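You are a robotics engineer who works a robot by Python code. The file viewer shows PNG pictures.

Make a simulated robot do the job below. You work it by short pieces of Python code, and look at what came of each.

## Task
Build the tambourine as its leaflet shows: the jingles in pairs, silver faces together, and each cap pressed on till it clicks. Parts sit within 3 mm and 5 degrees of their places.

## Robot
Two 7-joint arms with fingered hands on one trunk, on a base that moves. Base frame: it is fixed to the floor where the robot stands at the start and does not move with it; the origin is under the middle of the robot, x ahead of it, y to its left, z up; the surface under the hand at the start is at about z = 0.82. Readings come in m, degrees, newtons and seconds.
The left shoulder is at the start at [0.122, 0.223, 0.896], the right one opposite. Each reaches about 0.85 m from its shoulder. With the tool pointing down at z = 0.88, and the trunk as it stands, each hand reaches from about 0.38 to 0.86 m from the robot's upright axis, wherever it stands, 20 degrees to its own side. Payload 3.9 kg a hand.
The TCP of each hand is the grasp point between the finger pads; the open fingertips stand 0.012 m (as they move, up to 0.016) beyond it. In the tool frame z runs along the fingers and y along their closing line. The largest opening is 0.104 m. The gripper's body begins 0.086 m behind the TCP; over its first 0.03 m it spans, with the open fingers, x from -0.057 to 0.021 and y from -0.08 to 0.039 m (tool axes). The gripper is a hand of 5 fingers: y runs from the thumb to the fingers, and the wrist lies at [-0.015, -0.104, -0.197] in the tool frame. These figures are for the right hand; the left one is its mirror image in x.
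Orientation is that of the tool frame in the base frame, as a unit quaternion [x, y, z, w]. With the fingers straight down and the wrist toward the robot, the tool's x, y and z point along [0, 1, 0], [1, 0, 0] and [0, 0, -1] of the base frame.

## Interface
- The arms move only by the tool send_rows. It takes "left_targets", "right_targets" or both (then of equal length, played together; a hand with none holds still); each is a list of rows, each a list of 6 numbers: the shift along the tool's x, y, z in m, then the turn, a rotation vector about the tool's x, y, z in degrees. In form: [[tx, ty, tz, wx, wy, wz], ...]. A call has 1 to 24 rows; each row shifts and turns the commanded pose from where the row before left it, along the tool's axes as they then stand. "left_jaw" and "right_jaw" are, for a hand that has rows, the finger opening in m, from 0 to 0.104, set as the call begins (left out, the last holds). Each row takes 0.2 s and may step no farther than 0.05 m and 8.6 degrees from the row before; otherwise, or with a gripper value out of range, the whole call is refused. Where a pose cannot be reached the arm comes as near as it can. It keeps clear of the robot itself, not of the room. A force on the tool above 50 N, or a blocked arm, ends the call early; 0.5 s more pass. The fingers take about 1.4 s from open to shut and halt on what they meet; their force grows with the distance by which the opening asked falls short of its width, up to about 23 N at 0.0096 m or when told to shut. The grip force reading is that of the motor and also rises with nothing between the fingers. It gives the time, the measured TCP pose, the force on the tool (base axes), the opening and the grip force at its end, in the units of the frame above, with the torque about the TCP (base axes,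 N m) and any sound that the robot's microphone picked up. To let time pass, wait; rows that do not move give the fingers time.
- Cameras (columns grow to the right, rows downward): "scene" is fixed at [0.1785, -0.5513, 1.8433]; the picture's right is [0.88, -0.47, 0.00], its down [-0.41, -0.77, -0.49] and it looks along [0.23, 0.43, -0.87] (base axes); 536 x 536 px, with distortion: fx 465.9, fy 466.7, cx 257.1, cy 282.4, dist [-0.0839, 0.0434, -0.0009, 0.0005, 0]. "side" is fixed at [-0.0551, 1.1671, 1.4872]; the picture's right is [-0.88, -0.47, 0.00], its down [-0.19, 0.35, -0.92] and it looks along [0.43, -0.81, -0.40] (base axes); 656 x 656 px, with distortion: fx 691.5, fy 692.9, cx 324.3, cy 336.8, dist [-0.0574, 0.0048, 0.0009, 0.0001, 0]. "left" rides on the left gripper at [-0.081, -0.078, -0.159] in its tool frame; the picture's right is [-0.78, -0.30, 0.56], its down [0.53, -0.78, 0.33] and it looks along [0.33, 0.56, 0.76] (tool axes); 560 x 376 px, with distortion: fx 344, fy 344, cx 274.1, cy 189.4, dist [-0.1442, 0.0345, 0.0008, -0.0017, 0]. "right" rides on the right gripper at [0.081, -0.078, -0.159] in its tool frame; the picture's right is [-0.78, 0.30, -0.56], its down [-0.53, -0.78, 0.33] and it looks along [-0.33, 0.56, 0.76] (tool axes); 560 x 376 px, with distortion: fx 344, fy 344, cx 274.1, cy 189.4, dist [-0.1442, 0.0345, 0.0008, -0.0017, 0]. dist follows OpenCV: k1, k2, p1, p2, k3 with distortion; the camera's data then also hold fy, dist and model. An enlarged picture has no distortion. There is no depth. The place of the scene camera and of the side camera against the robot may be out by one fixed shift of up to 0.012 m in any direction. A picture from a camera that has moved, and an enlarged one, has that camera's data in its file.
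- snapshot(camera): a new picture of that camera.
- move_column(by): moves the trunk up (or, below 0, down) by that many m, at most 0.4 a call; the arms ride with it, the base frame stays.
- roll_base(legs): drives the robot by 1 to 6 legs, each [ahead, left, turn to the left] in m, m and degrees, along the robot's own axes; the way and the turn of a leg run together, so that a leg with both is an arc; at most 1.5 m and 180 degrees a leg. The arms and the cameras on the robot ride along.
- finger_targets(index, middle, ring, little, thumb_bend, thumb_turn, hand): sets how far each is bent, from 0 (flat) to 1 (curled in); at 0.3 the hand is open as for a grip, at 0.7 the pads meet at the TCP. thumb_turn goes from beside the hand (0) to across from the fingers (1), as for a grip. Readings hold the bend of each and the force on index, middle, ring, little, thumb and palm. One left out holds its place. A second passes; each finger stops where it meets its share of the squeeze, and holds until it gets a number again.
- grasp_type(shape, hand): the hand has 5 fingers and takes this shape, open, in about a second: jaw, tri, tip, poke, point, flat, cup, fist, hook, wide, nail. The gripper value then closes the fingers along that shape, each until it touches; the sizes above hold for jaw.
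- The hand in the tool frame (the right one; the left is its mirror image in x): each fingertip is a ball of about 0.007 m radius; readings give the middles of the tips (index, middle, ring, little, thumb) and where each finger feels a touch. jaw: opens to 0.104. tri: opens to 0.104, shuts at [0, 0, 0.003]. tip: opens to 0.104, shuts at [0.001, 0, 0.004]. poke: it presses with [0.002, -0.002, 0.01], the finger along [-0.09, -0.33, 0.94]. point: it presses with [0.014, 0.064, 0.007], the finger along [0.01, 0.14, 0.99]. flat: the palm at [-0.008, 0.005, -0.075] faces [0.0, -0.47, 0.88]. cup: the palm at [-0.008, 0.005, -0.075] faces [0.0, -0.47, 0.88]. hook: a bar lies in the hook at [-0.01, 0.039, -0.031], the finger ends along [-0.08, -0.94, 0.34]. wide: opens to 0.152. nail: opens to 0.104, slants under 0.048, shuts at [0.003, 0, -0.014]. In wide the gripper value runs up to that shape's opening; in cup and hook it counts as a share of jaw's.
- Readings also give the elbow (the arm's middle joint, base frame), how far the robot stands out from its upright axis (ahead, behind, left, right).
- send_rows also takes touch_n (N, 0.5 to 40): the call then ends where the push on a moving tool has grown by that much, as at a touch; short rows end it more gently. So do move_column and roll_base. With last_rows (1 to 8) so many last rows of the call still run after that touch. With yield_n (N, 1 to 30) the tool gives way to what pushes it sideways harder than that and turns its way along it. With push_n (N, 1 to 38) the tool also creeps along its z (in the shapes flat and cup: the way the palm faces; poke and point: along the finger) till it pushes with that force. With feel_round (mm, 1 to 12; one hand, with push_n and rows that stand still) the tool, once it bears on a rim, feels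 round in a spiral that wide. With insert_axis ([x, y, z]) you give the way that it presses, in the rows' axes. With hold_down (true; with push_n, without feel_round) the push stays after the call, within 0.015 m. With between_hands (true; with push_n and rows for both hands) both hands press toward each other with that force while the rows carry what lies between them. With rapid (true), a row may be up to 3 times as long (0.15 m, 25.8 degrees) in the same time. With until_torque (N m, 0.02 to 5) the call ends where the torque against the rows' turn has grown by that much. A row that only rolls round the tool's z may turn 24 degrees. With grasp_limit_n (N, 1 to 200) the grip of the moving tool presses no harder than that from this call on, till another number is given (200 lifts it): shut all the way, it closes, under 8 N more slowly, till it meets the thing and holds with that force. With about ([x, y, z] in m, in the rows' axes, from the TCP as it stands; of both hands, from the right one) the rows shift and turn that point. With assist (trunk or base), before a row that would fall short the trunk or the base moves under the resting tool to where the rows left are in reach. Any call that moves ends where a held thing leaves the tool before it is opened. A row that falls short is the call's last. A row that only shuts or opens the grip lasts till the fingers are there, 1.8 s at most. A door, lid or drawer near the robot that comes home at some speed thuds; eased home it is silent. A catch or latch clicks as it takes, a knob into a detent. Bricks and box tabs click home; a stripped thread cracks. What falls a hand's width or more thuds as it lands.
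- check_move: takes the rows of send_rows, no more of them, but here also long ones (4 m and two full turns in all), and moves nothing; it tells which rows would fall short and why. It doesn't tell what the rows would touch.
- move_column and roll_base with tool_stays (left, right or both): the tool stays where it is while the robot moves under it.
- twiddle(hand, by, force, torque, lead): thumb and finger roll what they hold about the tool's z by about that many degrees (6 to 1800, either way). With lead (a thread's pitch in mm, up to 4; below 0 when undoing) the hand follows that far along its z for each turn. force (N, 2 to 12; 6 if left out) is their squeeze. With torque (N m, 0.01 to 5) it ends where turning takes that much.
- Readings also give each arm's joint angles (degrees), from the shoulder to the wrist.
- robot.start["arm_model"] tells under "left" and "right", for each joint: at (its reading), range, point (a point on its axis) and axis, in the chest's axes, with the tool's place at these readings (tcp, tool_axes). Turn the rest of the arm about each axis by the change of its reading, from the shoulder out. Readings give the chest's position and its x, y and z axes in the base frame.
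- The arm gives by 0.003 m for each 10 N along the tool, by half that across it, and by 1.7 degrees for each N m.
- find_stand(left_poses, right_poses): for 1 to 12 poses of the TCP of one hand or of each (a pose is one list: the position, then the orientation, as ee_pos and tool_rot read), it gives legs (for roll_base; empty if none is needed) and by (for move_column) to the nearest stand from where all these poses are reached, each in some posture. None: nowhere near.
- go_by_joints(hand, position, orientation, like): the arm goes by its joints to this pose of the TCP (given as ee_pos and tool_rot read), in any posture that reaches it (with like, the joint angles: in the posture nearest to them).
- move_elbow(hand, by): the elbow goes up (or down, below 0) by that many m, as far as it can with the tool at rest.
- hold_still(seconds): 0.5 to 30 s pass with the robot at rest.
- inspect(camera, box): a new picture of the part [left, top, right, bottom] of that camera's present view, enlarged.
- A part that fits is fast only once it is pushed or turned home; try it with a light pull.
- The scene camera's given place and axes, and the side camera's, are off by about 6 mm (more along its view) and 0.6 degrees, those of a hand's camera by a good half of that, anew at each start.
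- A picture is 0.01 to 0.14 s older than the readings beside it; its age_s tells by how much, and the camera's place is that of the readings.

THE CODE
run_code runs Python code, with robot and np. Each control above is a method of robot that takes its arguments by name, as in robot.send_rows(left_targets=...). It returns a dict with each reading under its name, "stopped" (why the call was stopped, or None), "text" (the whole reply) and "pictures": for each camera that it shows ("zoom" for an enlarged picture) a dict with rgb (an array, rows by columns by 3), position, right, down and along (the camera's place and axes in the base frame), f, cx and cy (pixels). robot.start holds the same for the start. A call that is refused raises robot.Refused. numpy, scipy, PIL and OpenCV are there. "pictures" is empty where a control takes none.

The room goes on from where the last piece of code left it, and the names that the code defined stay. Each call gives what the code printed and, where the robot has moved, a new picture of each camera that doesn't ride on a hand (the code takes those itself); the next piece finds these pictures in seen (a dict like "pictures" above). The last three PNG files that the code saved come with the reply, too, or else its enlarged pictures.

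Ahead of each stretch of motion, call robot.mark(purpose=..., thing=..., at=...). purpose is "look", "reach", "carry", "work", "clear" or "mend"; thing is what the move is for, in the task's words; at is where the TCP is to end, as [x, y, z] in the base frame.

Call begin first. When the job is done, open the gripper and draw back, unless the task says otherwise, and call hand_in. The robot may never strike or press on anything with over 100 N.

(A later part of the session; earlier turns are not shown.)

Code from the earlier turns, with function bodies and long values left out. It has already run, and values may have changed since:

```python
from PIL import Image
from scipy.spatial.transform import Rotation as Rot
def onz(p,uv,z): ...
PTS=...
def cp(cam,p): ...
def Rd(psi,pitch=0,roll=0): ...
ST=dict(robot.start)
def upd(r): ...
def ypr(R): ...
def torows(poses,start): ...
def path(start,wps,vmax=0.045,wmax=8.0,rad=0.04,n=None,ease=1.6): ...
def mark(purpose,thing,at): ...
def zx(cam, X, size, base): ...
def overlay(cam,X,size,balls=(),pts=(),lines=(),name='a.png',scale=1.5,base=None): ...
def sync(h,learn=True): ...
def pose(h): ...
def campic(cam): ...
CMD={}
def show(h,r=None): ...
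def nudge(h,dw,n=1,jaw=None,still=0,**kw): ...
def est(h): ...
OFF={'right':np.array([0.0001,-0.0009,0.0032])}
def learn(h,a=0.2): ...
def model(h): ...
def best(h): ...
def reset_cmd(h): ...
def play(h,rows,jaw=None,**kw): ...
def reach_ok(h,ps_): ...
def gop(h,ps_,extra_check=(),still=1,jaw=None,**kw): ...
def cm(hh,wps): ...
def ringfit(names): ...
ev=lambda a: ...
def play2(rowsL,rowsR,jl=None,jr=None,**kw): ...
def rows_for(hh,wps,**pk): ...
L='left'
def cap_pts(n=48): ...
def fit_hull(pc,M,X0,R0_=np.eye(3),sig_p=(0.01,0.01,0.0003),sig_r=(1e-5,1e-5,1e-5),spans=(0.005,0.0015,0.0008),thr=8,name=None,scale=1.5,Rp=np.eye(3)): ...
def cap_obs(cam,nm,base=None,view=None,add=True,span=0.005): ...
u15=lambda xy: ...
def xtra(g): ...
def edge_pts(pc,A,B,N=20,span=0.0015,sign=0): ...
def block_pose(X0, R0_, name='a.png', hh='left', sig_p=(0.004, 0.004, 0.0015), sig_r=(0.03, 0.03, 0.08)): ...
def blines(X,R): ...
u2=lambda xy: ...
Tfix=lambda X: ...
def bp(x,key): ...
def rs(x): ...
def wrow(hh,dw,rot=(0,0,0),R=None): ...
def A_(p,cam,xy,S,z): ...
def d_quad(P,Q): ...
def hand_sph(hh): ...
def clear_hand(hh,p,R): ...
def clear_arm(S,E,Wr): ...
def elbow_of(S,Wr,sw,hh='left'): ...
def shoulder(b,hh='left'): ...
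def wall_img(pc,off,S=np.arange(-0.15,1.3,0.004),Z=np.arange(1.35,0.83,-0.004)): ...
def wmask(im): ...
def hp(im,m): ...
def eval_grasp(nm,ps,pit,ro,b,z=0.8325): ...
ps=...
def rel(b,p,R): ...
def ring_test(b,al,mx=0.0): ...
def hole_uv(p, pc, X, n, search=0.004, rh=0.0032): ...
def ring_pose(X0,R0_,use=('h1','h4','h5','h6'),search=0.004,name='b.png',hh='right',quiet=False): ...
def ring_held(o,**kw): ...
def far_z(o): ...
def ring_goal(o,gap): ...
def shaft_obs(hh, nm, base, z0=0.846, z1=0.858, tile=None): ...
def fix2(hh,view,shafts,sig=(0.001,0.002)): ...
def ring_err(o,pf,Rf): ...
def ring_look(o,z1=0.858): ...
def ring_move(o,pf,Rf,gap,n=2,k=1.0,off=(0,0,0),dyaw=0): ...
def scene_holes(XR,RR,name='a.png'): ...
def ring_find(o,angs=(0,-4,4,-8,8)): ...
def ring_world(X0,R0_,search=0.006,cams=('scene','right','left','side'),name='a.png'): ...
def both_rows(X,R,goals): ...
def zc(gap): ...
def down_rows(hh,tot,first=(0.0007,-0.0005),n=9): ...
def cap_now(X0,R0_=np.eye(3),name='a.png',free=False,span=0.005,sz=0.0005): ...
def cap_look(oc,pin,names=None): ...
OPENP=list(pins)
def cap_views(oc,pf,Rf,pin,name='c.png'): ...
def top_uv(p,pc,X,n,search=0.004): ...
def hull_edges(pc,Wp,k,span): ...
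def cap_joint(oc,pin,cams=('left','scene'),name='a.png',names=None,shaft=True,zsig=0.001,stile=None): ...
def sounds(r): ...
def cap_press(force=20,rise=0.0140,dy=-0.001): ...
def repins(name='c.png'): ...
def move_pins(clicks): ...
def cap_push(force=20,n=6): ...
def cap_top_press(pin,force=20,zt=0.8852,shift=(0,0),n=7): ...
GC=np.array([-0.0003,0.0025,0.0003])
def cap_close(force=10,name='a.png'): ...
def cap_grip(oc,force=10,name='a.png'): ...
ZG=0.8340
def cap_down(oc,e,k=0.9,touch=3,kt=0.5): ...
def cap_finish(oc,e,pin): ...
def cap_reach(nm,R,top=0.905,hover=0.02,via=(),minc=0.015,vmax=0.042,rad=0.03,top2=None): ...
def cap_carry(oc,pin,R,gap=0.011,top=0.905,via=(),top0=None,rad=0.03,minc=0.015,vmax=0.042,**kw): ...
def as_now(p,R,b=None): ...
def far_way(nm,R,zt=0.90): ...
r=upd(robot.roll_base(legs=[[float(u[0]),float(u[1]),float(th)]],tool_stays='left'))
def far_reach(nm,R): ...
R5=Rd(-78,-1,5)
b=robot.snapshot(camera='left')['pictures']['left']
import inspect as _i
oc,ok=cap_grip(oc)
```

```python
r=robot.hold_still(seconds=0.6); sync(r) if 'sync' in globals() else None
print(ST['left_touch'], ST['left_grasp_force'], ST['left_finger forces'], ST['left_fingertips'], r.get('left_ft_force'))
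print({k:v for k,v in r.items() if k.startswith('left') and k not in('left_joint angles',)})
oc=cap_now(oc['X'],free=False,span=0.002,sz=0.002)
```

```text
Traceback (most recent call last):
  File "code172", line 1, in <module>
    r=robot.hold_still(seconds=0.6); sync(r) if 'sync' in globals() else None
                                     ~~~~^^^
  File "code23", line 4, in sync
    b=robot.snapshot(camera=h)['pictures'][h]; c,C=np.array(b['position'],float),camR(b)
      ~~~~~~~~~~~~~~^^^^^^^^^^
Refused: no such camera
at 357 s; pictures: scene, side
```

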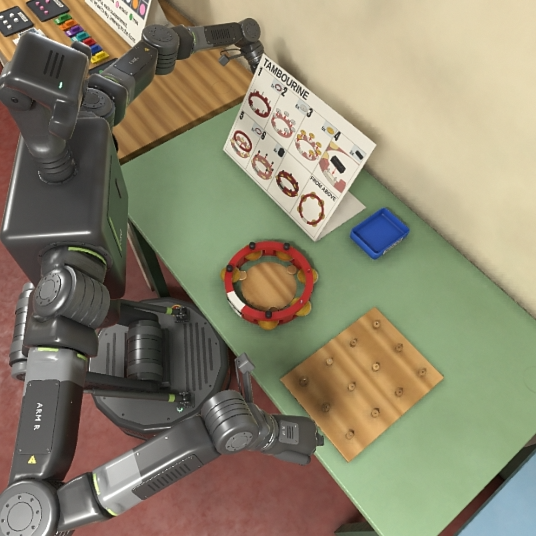

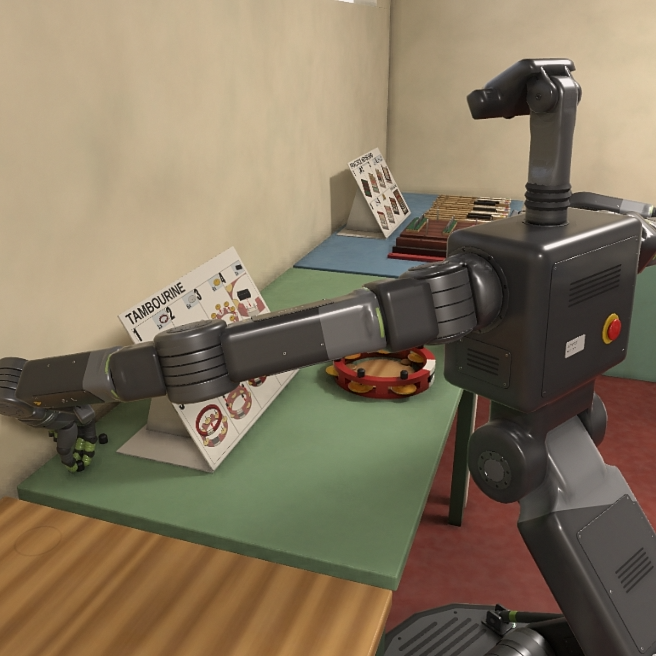

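```python
print({k:v for k,v in r.items() if k.startswith('left') and k not in('left_joint angles',)})
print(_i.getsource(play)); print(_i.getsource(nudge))
X0=oc['X']; p=zx(L,X0,0.02,campic(L)); pc=cp(L,p); uv,q=top_uv(p,pc,X0,[0,0,1],0.005); tp,tR=pose(L); X=onz(pc,uv,X0[2]); print(((X-tp)@tR*1000).round(1),q)
Image.fromarray((255*(p['rgb']/255.)**0.7).astype(np.uint8)).save('a.png')
ps=zx('side',X0,0.03); Image.fromarray((255*(ps['rgb']/255.)**0.7).astype(np.uint8)).save('b.png')
```

```text
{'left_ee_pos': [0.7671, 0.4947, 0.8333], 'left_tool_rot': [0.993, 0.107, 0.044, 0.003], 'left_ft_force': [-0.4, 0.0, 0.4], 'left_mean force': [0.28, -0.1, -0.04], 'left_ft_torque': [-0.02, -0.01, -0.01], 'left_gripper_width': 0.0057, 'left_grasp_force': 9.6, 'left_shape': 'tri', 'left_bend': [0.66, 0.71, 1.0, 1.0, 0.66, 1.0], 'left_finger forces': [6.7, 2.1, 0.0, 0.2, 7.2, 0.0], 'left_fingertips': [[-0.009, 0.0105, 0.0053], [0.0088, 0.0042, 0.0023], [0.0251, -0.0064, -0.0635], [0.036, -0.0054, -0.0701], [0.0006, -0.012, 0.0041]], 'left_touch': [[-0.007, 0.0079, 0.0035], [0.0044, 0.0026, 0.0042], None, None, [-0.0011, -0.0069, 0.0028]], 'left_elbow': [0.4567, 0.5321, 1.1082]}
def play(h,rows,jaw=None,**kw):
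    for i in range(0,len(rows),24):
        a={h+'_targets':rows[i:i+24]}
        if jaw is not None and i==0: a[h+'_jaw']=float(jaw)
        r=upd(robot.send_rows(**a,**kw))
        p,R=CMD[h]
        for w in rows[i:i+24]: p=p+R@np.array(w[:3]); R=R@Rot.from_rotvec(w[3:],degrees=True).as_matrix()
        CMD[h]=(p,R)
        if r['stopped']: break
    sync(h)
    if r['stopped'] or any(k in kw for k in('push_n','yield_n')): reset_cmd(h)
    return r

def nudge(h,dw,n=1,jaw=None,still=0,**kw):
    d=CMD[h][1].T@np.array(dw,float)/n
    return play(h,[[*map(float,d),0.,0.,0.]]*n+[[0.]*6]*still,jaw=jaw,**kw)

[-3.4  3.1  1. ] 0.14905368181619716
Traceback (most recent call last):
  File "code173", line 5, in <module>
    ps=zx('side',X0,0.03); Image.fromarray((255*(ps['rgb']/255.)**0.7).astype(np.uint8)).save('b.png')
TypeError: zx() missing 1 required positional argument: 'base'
at 357 s; pictures: a.png
```

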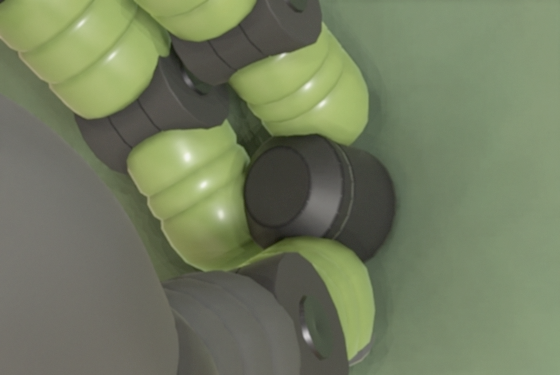

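```python
upd(r)
oc['X']=X; oc['Xt']=(X-tp)@tR; oc['Rt']=tR.T; oc['Bt']=oc['Xt']-0.015*oc['Rt'][:,2]
Rp=Rd(-50,-1,5)
via=[(np.array([0.735,0.505,0.902]),R5),(np.array([0.56,0.50,0.92]),R5),(np.array([0.50,0.25,0.935]),Rd(-74,-1,5))]
oc,e=cap_carry(oc,'p2',Rp,top=0.905,top0=0.885,via=via,rad=[0.02,0.03,0.08,0.08,0.03])
print(ST['left_grasp_force'],ST['left_finger forces'],ST['left_joint angles'])
```

```text
clearance [0.036 0.031] 25
[363.0] left [ 0.4966 -0.166   0.8963] ypr [-49.76  -1.11   4.82] F [-0.1, 0.1, -0.3] w 0.0051 g 10.5 ff [9.4, 0.9, 0.1, 0.0, 8.8, 0.0] stop None {'left_touch': [[-0.007, 0.0064, 0.0044], [0.0049, 0.0041, 0.0029], None, None, [-0.0024, -0.0079, 0.0032]]}
    true-cmd mm [0.56 0.51 1.2 ] deg [-0.21  0.07  0.23]
    rows 26 err mm [ 2.3 -0.5  0.2]
left45 p3:[ 0.64 -0.03]
   cap top in tool [-2.3  3.8  2.3] tilt [-0.6  0.5] cam shift [-0.2  0.3 -0.6] q [np.float64(0.16), np.float64(0.15)] | bottom - pin [ 3.4  0.3 11.1]
10.5 [9.4, 0.9, 0.1, 0.0, 8.8, 0.0] [77.2, 5.5, -85.0, 96.0, 39.2, -80.0, 61.2]
at 363 s; pictures: scene, side, b.png, a.png
```

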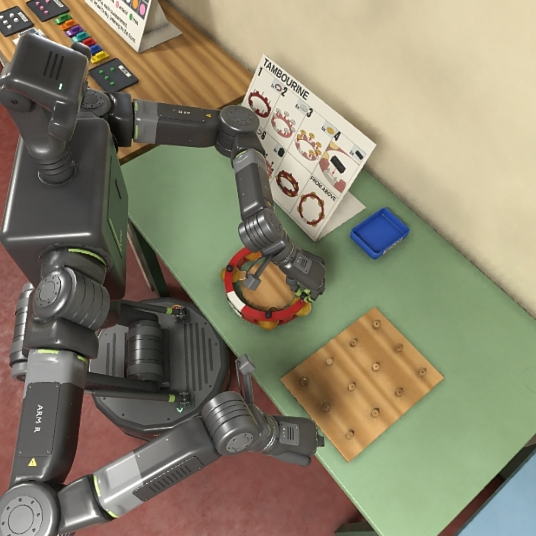

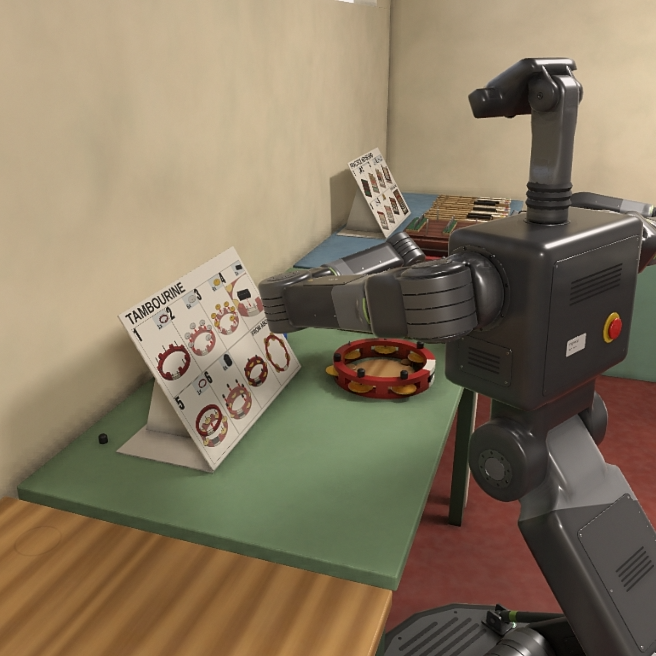

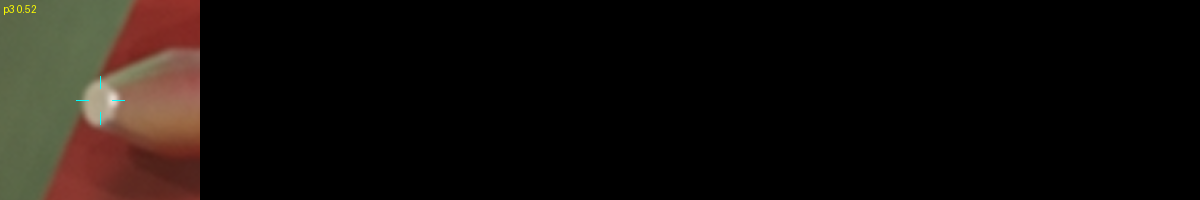

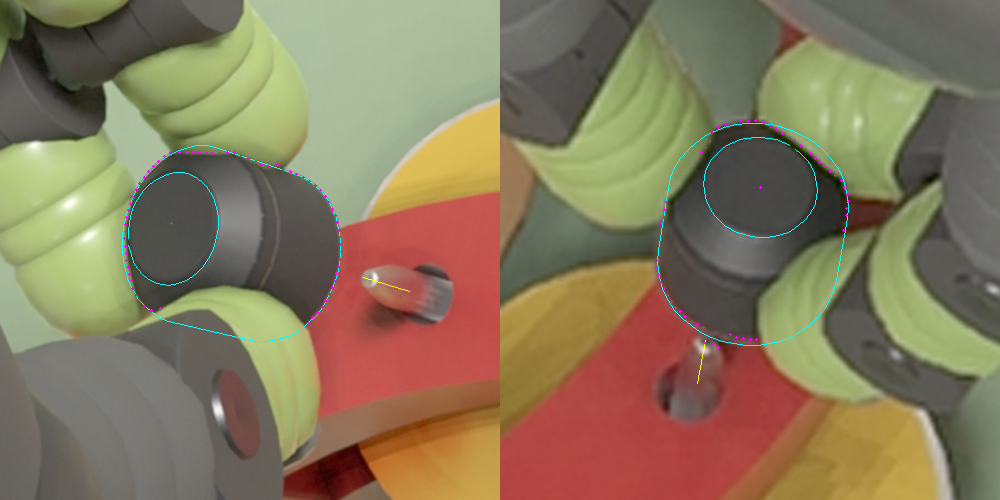

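```python
print([j['range'] for j in robot.start['arm_model']['left']['joints']] if 'joints' in robot.start['arm_model']['left'] else robot.start['arm_model']['left'])
r,dep=cap_down(oc,e)
oc2,e2=cap_joint(oc,'p2',shaft=False,zsig=0.002)
```

```text
{'at': [142.32, 22.28, -57.28, 72.97, 72.59, -115.39, 44.51], 'range': [[-66.0, 170.0], [-23.0, 147.0], [-147.0, 147.0], [2.0, 144.0], [-164.0, 164.0], [-115.0, 115.0], [-172.0, 172.0]], 'point': [[0.0371, 0.1544, -0.0003], [0.0371, 0.2239, -0.0004], [0.0925, 0.2612, 0.0717], [0.217, 0.3327, 0.2516], [0.2234, 0.2833, 0.337], [0.2111, 0.1532, 0.4958], [0.2591, 0.1532, 0.4689]], 'axis': [[-0.0004, -1.0, 0.0009], [-0.7934, 0.0008, 0.6087], [-0.5634, -0.3796, -0.7338], [0.7921, -0.5008, -0.3491], [0.0597, 0.6326, -0.7722], [-0.3426, -0.7136, -0.6111], [-0.8726, 0.0006, 0.4885]], 'slides': [False, False, False, False, False, False, False], 'tcp': [0.3862, 0.1381, 0.3573], 'tool_axes': [[0.0003, 1.0, -0.0008], [0.9152, 0.0001, 0.4029], [0.4029, -0.0009, -0.9152]]}
[364.5] left [ 0.4925 -0.1668  0.876 ] ypr [-49.75  -0.48   4.68] F [0.2, 0.6, -0.8] w 0.0051 g 9.7 ff [9.1, 1.3, 0.0, 0.0, 9.0, 0.0] stop None {'left_touch': [[-0.0068, 0.0067, 0.0043], [0.0049, 0.0035, 0.0049], None, None, [-0.0021, -0.0069, 0.0034]]}
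    true-cmd mm [-0.63  0.1   0.01] deg [-0.06  0.29  0.27]
   past the tip mm 8.0 []
left46 
   cap top in tool [-2.4  4.   2.8] tilt [-2.  -1.2] cam shift [ 0.3  0.6 -0.6] q [np.float64(0.16), np.float64(0.16)] | bottom - pin [ 0.3  0.2 -9.6]
at 365 s; pictures: scene, side, a.png
```

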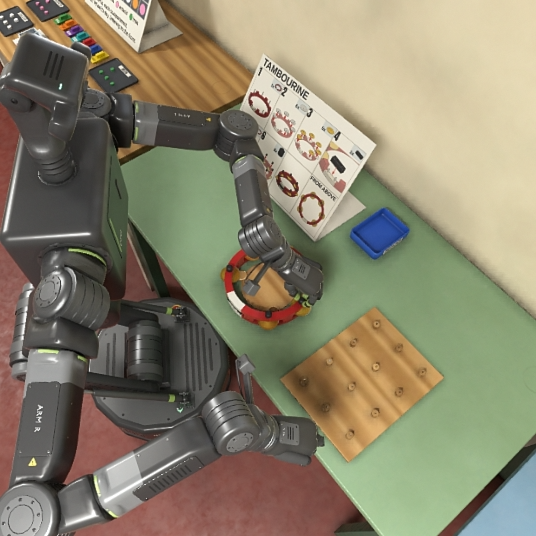

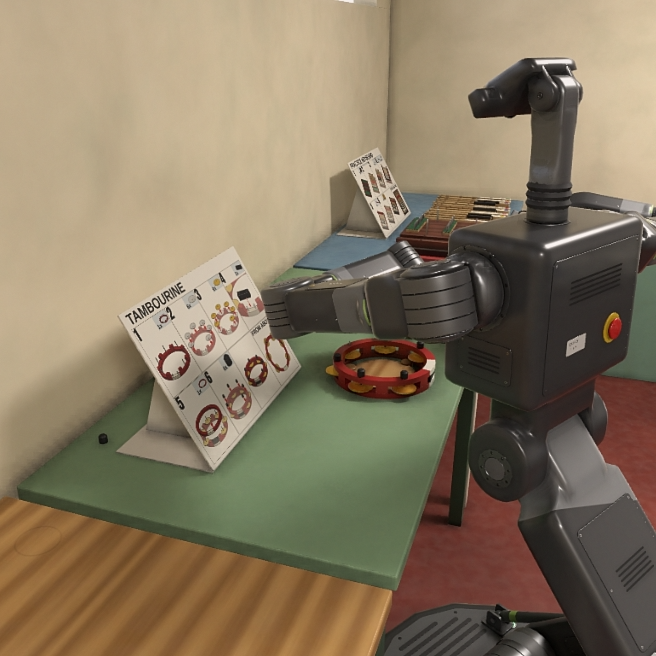

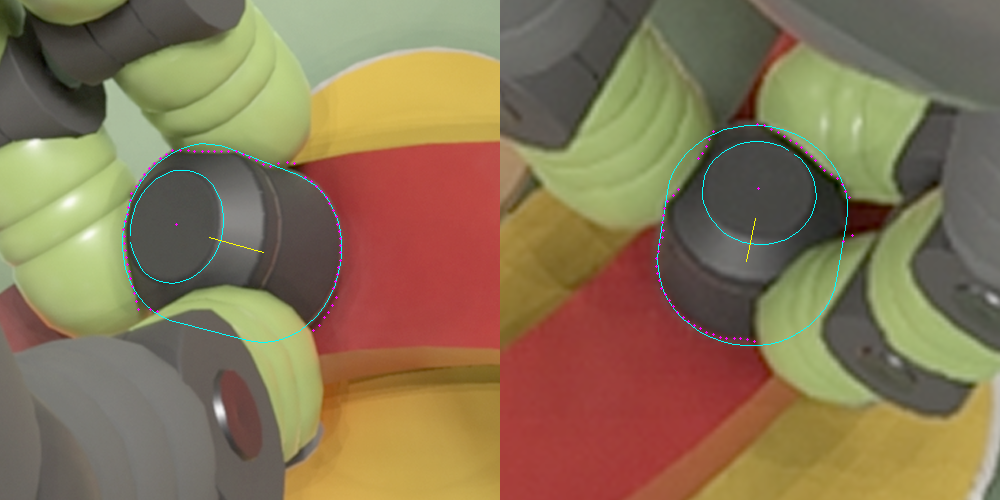

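```python
def cap_top_press2(pin,Rn,zt,force=20,shift=(0,0),n=6):
    rise=zt-(CMD[L][0][2]+OFF[L][2]); first=min(max(ST['left_ft_force'][2],0)*0.0003,0.008); p0,R0_=CMD[L]
    ps_=[(p0+[0,0,first],R0_),(p0+[0,0,first+0.003],R0_),(p0+np.r_[shift,rise],Rn)]
    if not reach_ok(L,ps_): raise RuntimeError('reach')
    mark('work','cap',np.r_[model(L)[:2],0.881])
    r=play(L,torows(ps_,CMD[L]),jaw=0.017); reset_cmd(L); show(L,r)
    X=np.r_[PTS[pin][:2],0.874]; p=zx(L,X,0.02,campic(L)); pc=cp(L,p); uv,q=top_uv(p,pc,X,[0,0,1],0.005); tp,tR=pose(L); Xc=onz(pc,uv,0.874); xt=(Xc-tp)@tR
    print('   cap - pin',((Xc-X)*1000).round(1),'in tool',(xt*1000).round(1),round(q,2))
    if np.hypot(xt[0]+0.0015,xt[1]-0.0025)>0.004: print('OFF CENTRE'); return False
    r=play(L,[[0.]*6],jaw=0.0,grasp_limit_n=15); show(L,r)
    return cap_push(force,n)
OFF[L]=est(L)[0]-CMD[L][0]
sh=(CMD[L][1]@np.array([-0.0008,0.001,0]))[:2]
ok=cap_top_press2('p2',Rd(-50,-0.5,1.5),zt=est(L)[0][2]+0.0088+max(dep-0.0085,-0.002),shift=sh); print(ok)
```

```text
[366.4] left [ 0.4935 -0.1677  0.8855] ypr [-49.8   -0.61   1.56] F [-0.3, -0.2, 0.7] w 0.0174 g 0.0 ff [0.0, 0.1, 0.1, 0.0, 0.0, 0.0] stop None {}
    true-cmd mm [-0.34  0.73  0.76] deg [ 0.03  0.03 -0.02]
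   cap - pin [-1.1 -1.1  0. ] in tool [-3.3  2.4 11.5] 0.16
[367.7] left [ 0.4942 -0.1682  0.8864] ypr [-49.74  -0.65   1.7 ] F [0.6, -0.2, 3.2] w 0.0002 g 7.4 ff [2.2, 0.0, 0.1, 0.0, 0.0, 0.0] stop None {'left_touch': [[-0.006, 0.003, 0.0077], None, None, None, None]}
    true-cmd mm [0.33 0.31 1.62] deg [ 0.09 -0.1   0.04]
[369.1] left [ 0.493  -0.1699  0.8841] ypr [-49.82  -1.1    1.36] F [1.1, 3.7, 21.6] w 0.0002 g 5.5 ff [3.5, 8.0, 0.0, 0.1, 19.7, 0.0] stop None {'left_touch': [[-0.0056, 0.0016, 0.0083], [0.0048, -0.0024, 0.0077], None, None, [-0.0004, -0.0061, 0.009]], 'heard': 'snap'}
    true-cmd mm [-0.06  0.36 -0.1 ] deg [-0.04 -0.04  0.02]
   down 1.9 ['heard: snap'] [0.14, 0.06, -0.04] [1.52, 2.42, 15.67]
True
at 369 s; pictures: scene, side, 1491_zoom.png
```

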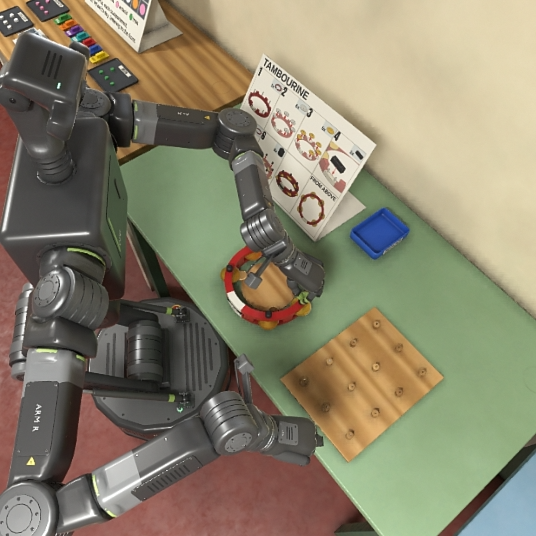

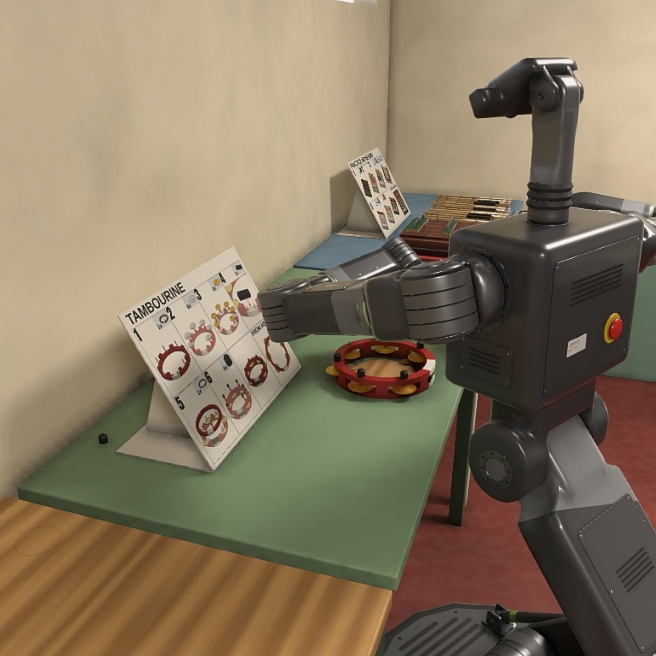

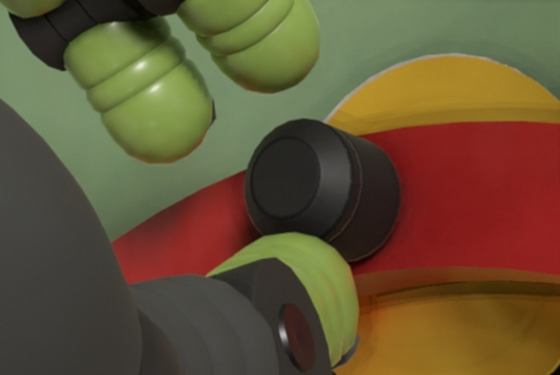

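```python
OPENP.remove('p2'); CMD[L]=(CMD[L][0]-[0,0,0.002],CMD[L][1])
PTS['c6']=PTS['c6']+[0,-0.0028,0]
R6=Rd(-84,-2,9)
oc=far_reach('c6',R6); reset_cmd(L); print(CMD[L][0],pose(L)[0],GC)
```

```text
clearance [0.038 0.025] 28
[375.5] left [0.7949 0.4097 0.8575] ypr [-83.95  -1.54   8.7 ] F [-0.2, -1.0, 0.6] w 0.0274 g 0.0 ff [0.0, 0.0, 0.1, 0.0, 0.0, 0.0] stop None {}
    true-cmd mm [1.34 1.86 3.49] deg [0.43 0.34 0.08]
    rows 29 err mm [1.4 1.2 2.4]
[74.6, 62.5, -80.9, 44.9, 128.9, -68.6, -95.0] [0.4695, 0.5134, 1.1094]
   cap [0.7935 0.4075 0.832 ] top in tool [-5.5  1.4 25. ] tilt [ 0. -0.] k 118 rms 0.12
[0.795  0.4091 0.8564] [0.7949 0.4097 0.8575] [-0.0003  0.0025  0.0003]
at 376 s; pictures: scene, side, a.png
```

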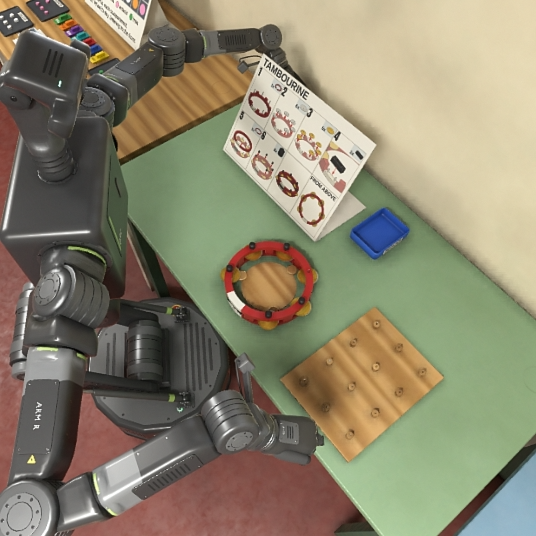

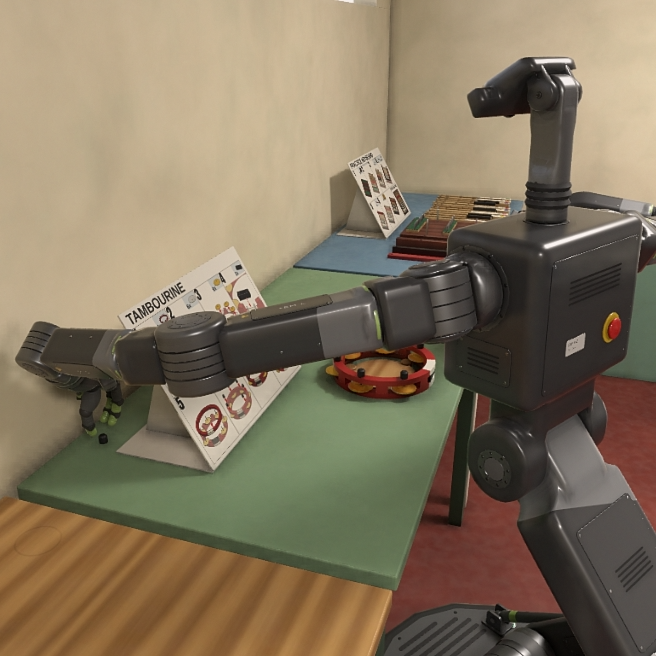

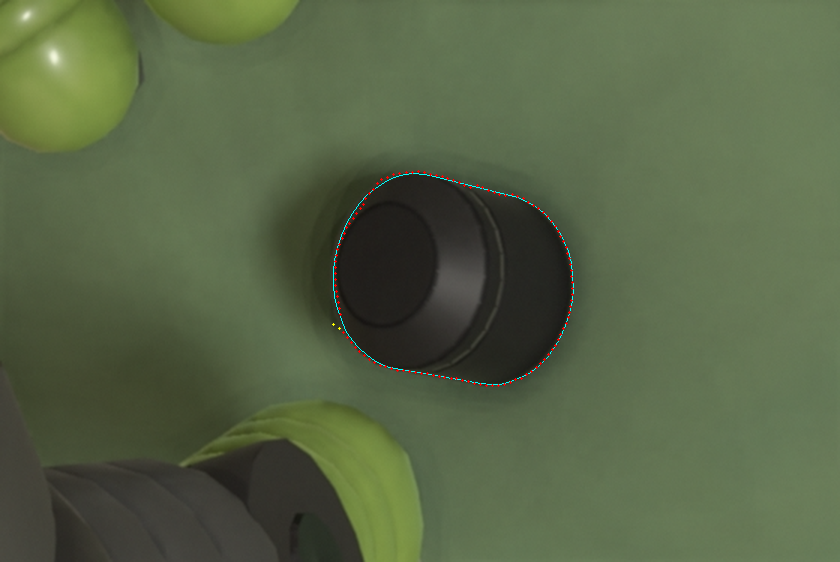

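```python
mark('reach','cap',np.r_[oc['X'][:2],ZG])
def cap_lower(oc,zg):
    tp,tR=pose(L); d=oc['X']-(tp+tR@GC); dw=d*[0.85,0.85,1]; dw[2]=zg-best(L)[2]
    a=np.r_[dw[:2],dw[2]*0.4]; b=dw-a
    r=play(L,[wrow(L,a),wrow(L,b*0.65),wrow(L,b*0.35)]); learn(L); show(L,r); print('est',est(L)[0].round(4),best(L).round(4))
cap_lower(oc,0.8338)
o_=cap_now(np.r_[oc['X'][:2],0.8337],span=0.003)
```

```text
[376.5] left [0.7924 0.4103 0.8347] ypr [-83.86  -1.58   8.78] F [-0.6, 0.3, 2.1] w 0.0277 g 0.0 ff [0.8, 0.0, 0.0, 0.0, 1.9, 0.1] stop None {'left_touch': [[-0.0129, 0.0223, 0.0125], None, None, None, [-0.0042, -0.0261, 0.0122]]}
    true-cmd mm [-1.32  0.91  0.9 ] deg [-0.06 -0.12  0.07]
est [0.7927 0.4103 0.8336] [0.793  0.41   0.8336]
   cap [0.7927 0.4064 0.8319] top in tool [-0.6  3.8  2.9] tilt [-0. -0.] k 110 rms 0.1
at 377 s; pictures: scene, side, a.png
```

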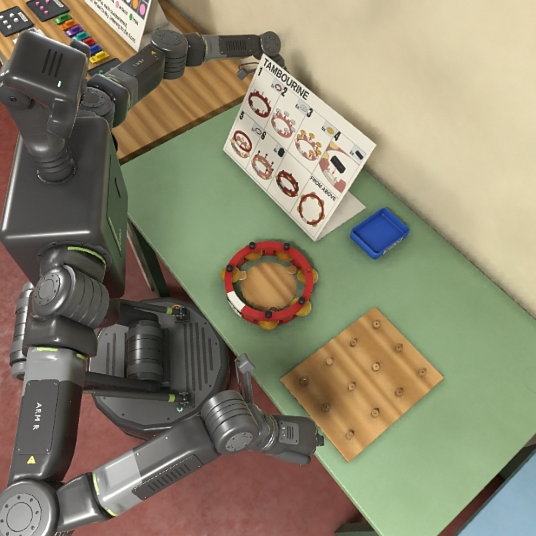

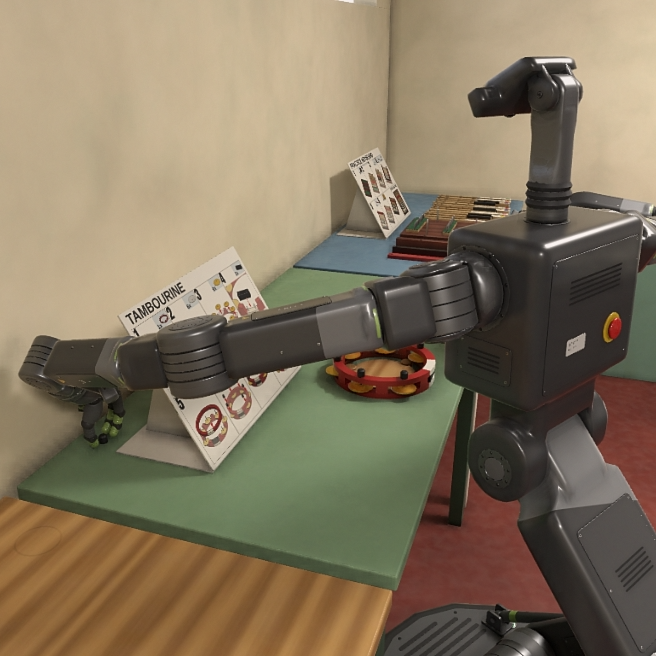

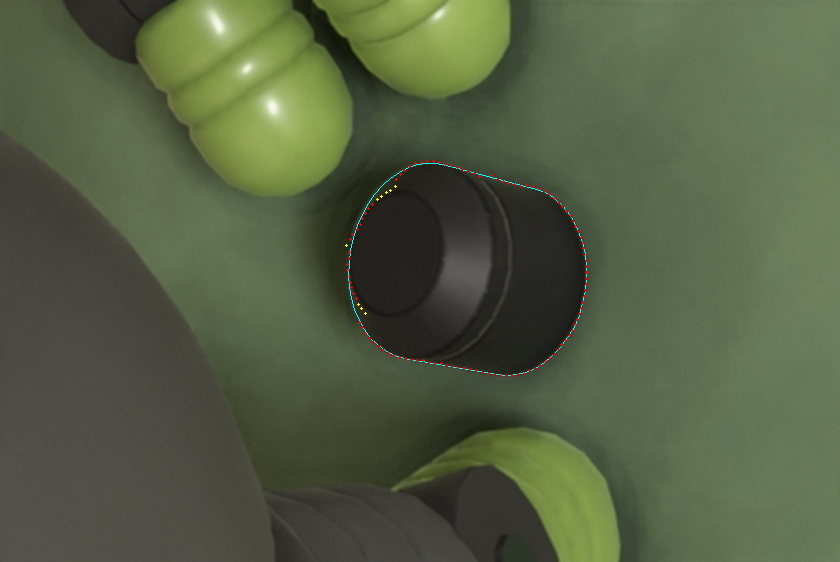

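```python
r=nudge(L,[0,0,0.0015]); show(L,r)
oc,ok=cap_close(); print(ok)
if ST['left_grasp_force']<8.5:
    r=upd(robot.hold_still(seconds=0.6)); print(ST['left_grasp_force'],ST['left_finger forces'],ST['left_touch'],ST['left_mean force'])
```

```text
[377.0] left [0.7924 0.4102 0.8348] ypr [-83.91  -1.53   8.76] F [-0.8, 0.4, 1.8] w 0.0276 g 0.0 ff [0.7, 0.0, 0.1, 0.0, 1.5, 0.1] stop None {'left_touch': [[-0.0136, 0.0221, 0.0118], None, None, None, [-0.0045, -0.0268, 0.0125]]}
    true-cmd mm [-1.36  0.85 -0.52] deg [-0.01 -0.08  0.02]
[377.7] left [0.7934 0.41   0.8359] ypr [-83.94  -1.8    8.82] F [0.8, -1.1, 3.0] w 0.0112 g 0.1 ff [3.3, 0.1, 0.0, 0.0, 0.3, 0.0] stop None {'left_touch': [[-0.0134, 0.0139, 0.011], None, None, None, [-0.001, -0.0073, 0.0041]]}
    true-cmd mm [-0.39  0.59  0.58] deg [-0.27 -0.18 -0.03]
   est z 0.8347 [[-0.0089, 0.0143, 0.0046], [0.0085, 0.0135, 0.0038], [0.0251, -0.0072, -0.0552], [0.0357, -0.0079, -0.062], [0.0006, -0.0137, 0.0036]]
   cap top in tool [-1.9  2.7  0.8] 0.16
False
9.6 [8.8, 3.2, 0.0, 0.0, 7.5, 0.1] [[-0.0087, 0.0081, 0.0073], [0.0043, 0.0047, 0.0035], None, None, [-0.0014, -0.0074, 0.0026]] [-0.16, -0.9, 2.82]
at 378 s; pictures: scene, side, a.png
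```

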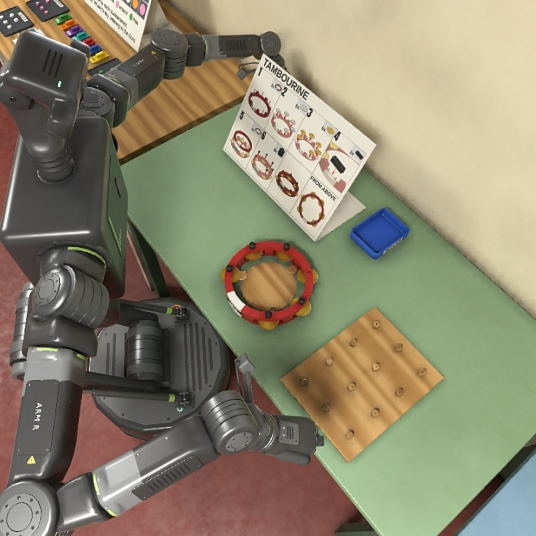

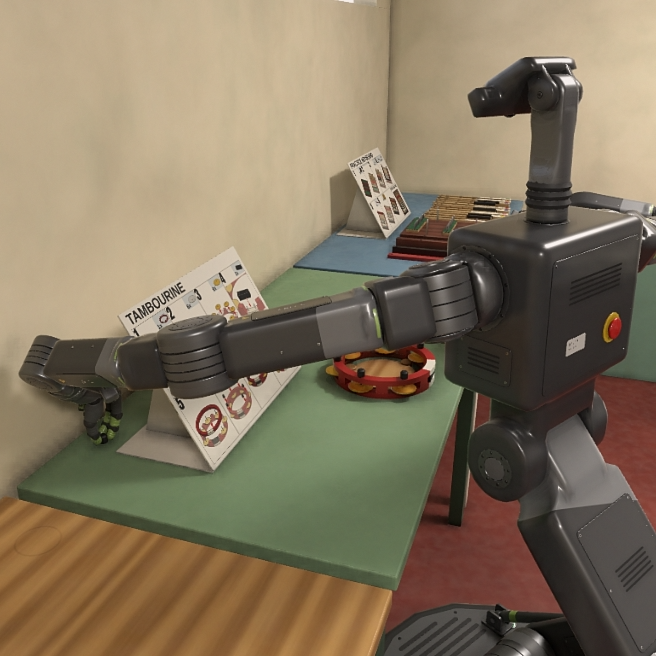

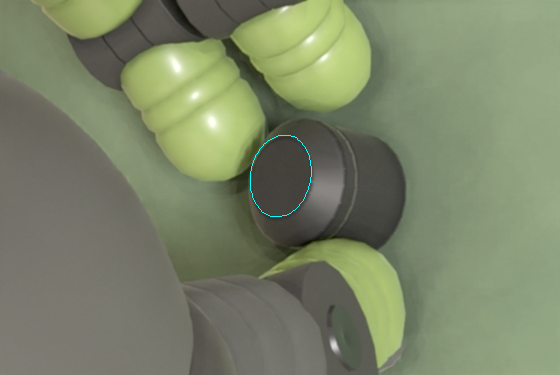

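```python
sync(L); tp,tR=pose(L); X0=oc['X']; p=zx(L,X0,0.02,campic(L)); pc=cp(L,p); uv,q=top_uv(p,pc,X0,[0,0,1],0.005); X=onz(pc,uv,X0[2]); print(((X-tp)@tR*1000).round(1),q, ST['left_fingertips'])
oc['X']=X; oc['Xt']=(X-tp)@tR; oc['Rt']=tR.T; oc['Bt']=oc['Xt']-0.015*oc['Rt'][:,2]
Image.fromarray((255*(p['rgb']/255.)**0.7).astype(np.uint8)).save('c.png')
repins()
```

```text
[-1.8  2.2  0.9] 0.156931885377064 [[-0.0086, 0.0109, 0.004], [0.0089, 0.0096, 0.0025], [0.0247, -0.0067, -0.0562], [0.0365, -0.0083, -0.0628], [0.0004, -0.0138, 0.0027]]
at 378 s; pictures: c.png
```

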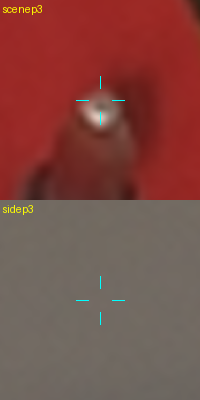

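```python
move_pins({0:(100,107)})
Rp=Rd(-50,-2,9)
via=[(np.array([0.763,0.505,0.902]),R6),(np.array([0.56,0.50,0.92]),R6),(np.array([0.50,0.25,0.935]),Rd(-76,-2,9))]
oc,e=cap_carry(oc,'p3',Rp,top=0.905,top0=0.885,via=via,rad=[0.02,0.03,0.08,0.08,0.03])
print(ST['left_grasp_force'],ST['left_finger forces'],ST['left_joint angles'])
```

```text
frame moved [-0.21 -0.34] -0.0 res px 0.0
   clearance [0.037 0.025] 25
[384.4] left [ 0.5491 -0.1028  0.8928] ypr [-50.    -1.95   9.19] F [0.4, -0.1, -0.5] w 0.0068 g 10.1 ff [7.2, 3.9, 0.0, 0.0, 9.7, 0.0] stop None {'left_touch': [[-0.0069, 0.007, 0.0036], [0.0047, 0.0048, 0.0034], None, None, [-0.0013, -0.0069, 0.0042]]}
    true-cmd mm [-2.9   1.07 -1.52] deg [ 0.16 -0.12  0.01]
    rows 26 err mm [-2.3  0.3 -1.8]
left47 
   cap top in tool [-1.2  3.2  2.9] tilt [-8.1  1.5] cam shift [0.2 1.2 0.8] q [np.float64(0.15), np.float64(0.15)] | bottom - pin [0.9 1.5 8.7]
10.1 [7.2, 3.9, 0.0, 0.0, 9.7, 0.0] [70.5, 15.9, -77.6, 102.5, 33.9, -82.5, 50.2]
at 384 s; pictures: scene, side, a.png
```

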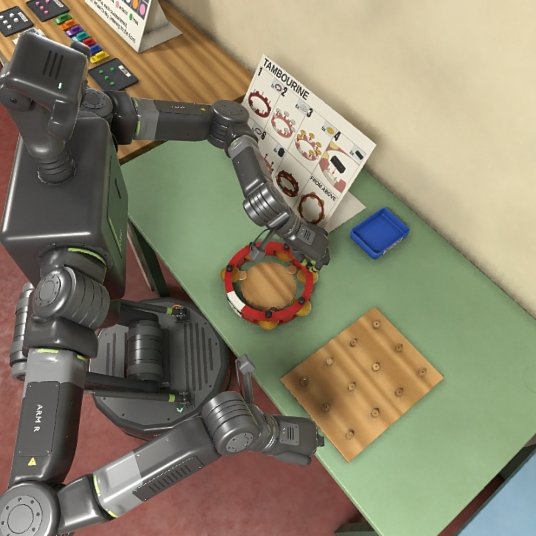

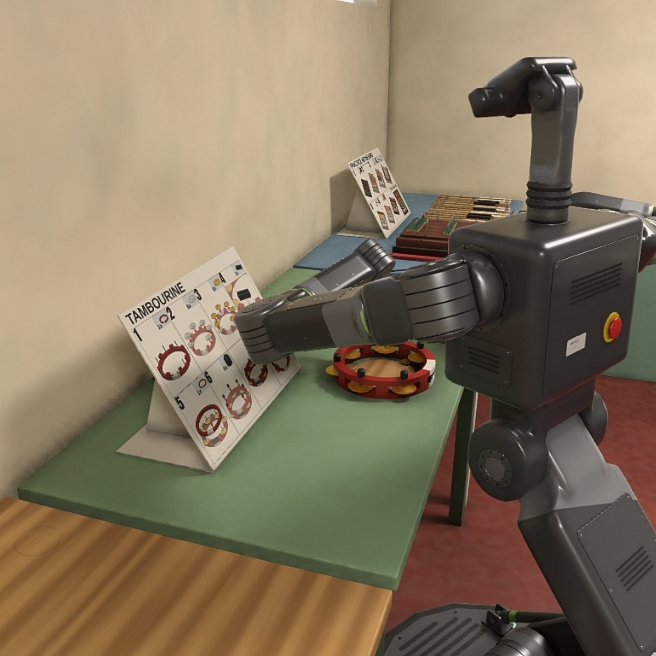

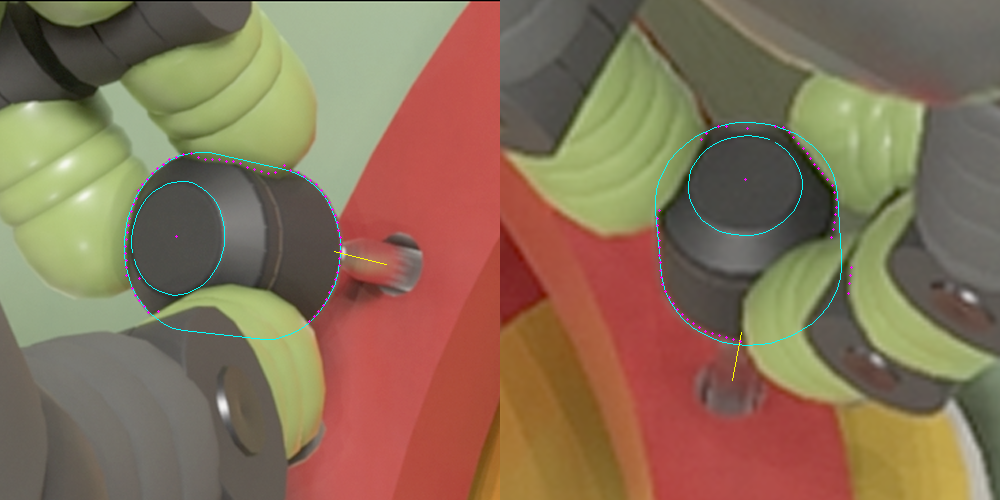

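```python
p0,R0_=CMD[L]; n=oc['R'][:,2]; Q=Rot.from_rotvec(0.95*np.cross(n,[0,0,1.])).as_matrix(); R1=Q@R0_
p1=p0+(R0_-R1)@oc['Bt']+np.array([-0.8*e[0],-0.8*e[1],-0.002]); print(ypr(R1),(p1-p0)*1000)
Rm=Rot.from_rotvec(0.5*0.95*np.cross(n,[0,0,1.])).as_matrix()@R0_
ps_=[((p0+p1)/2,Rm),(p1,R1)]
assert reach_ok(L,ps_)
mark('carry','cap',p1-[0,0,0.015])
r=play(L,torows(ps_,CMD[L])); show(L,r); learn(L)
oc,e=cap_joint(oc,'p3')
```

```text
[-50.39   4.07   4.01] [ 1.7022 -1.6598 -1.5951]
[385.2] left [ 0.5517 -0.1045  0.8909] ypr [-50.41   4.2    4.04] F [-0.3, 0.0, -0.4] w 0.0068 g 10.5 ff [7.4, 3.9, 0.0, 0.0, 9.7, 0.0] stop None {'left_touch': [[-0.0066, 0.0064, 0.0038], [0.0049, 0.0048, 0.0031], None, None, [-0.0006, -0.0067, 0.0042]]}
    true-cmd mm [-1.96  1.02 -1.83] deg [ 0.12  0.06 -0.01]
left48 
   cap top in tool [-1.2  2.9  2.7] tilt [-0.6  0.5] cam shift [-0.1  0.4  0.5] q [np.float64(0.16), np.float64(0.15)] | bottom - pin [ 0.6 -0.5  6.2]
at 385 s; pictures: scene, side, a.png
```

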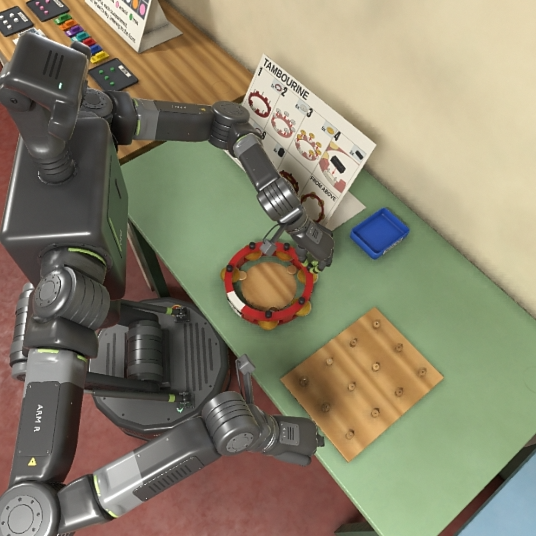

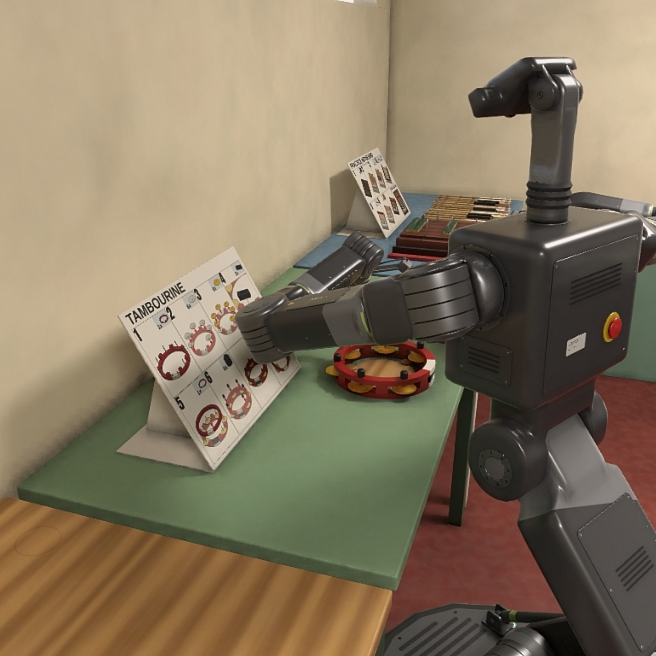

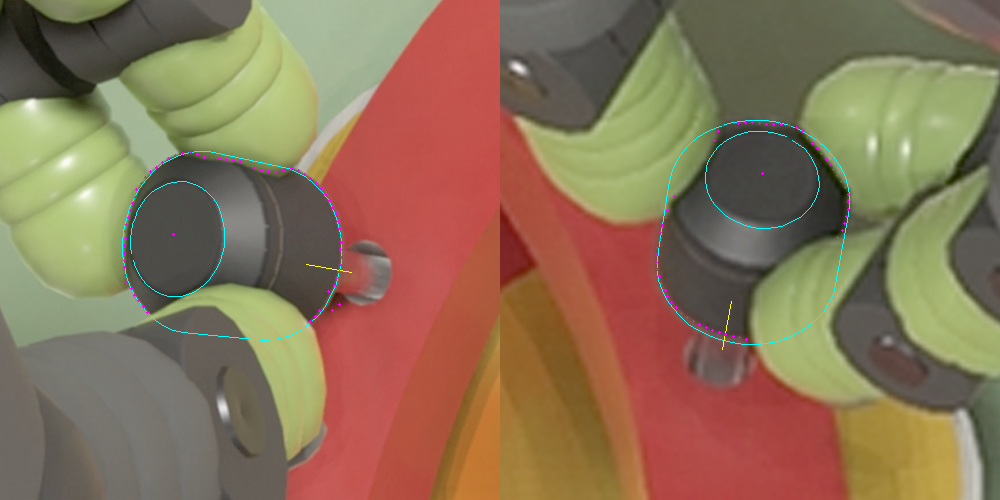

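```python
r,dep=cap_down(oc,e)
oc2,e2=cap_joint(oc,'p3',shaft=False,zsig=0.002)
```

```text
[386.6] left [ 0.5506 -0.1041  0.8781] ypr [-50.43   4.67   3.96] F [0.1, -0.2, -0.1] w 0.0059 g 10.2 ff [7.5, 3.9, 0.1, 0.1, 9.7, 0.0] stop None {'left_touch': [[-0.0077, 0.0088, 0.0038], [0.0047, 0.0043, 0.0045], None, None, [-0.0013, -0.0064, 0.0041]]}
    true-cmd mm [-2.58  1.04 -0.46] deg [ 0.2   0.14 -0.01]
   past the tip mm 6.6 []
left49 
   cap top in tool [-0.2  3.7  4.3] tilt [3.3 2.3] cam shift [ 1.4  1.6 -0.7] q [np.float64(0.16), np.float64(0.15)] | bottom - pin [ 1.3  0.9 -9.3]
at 387 s; pictures: scene, side, a.png
```

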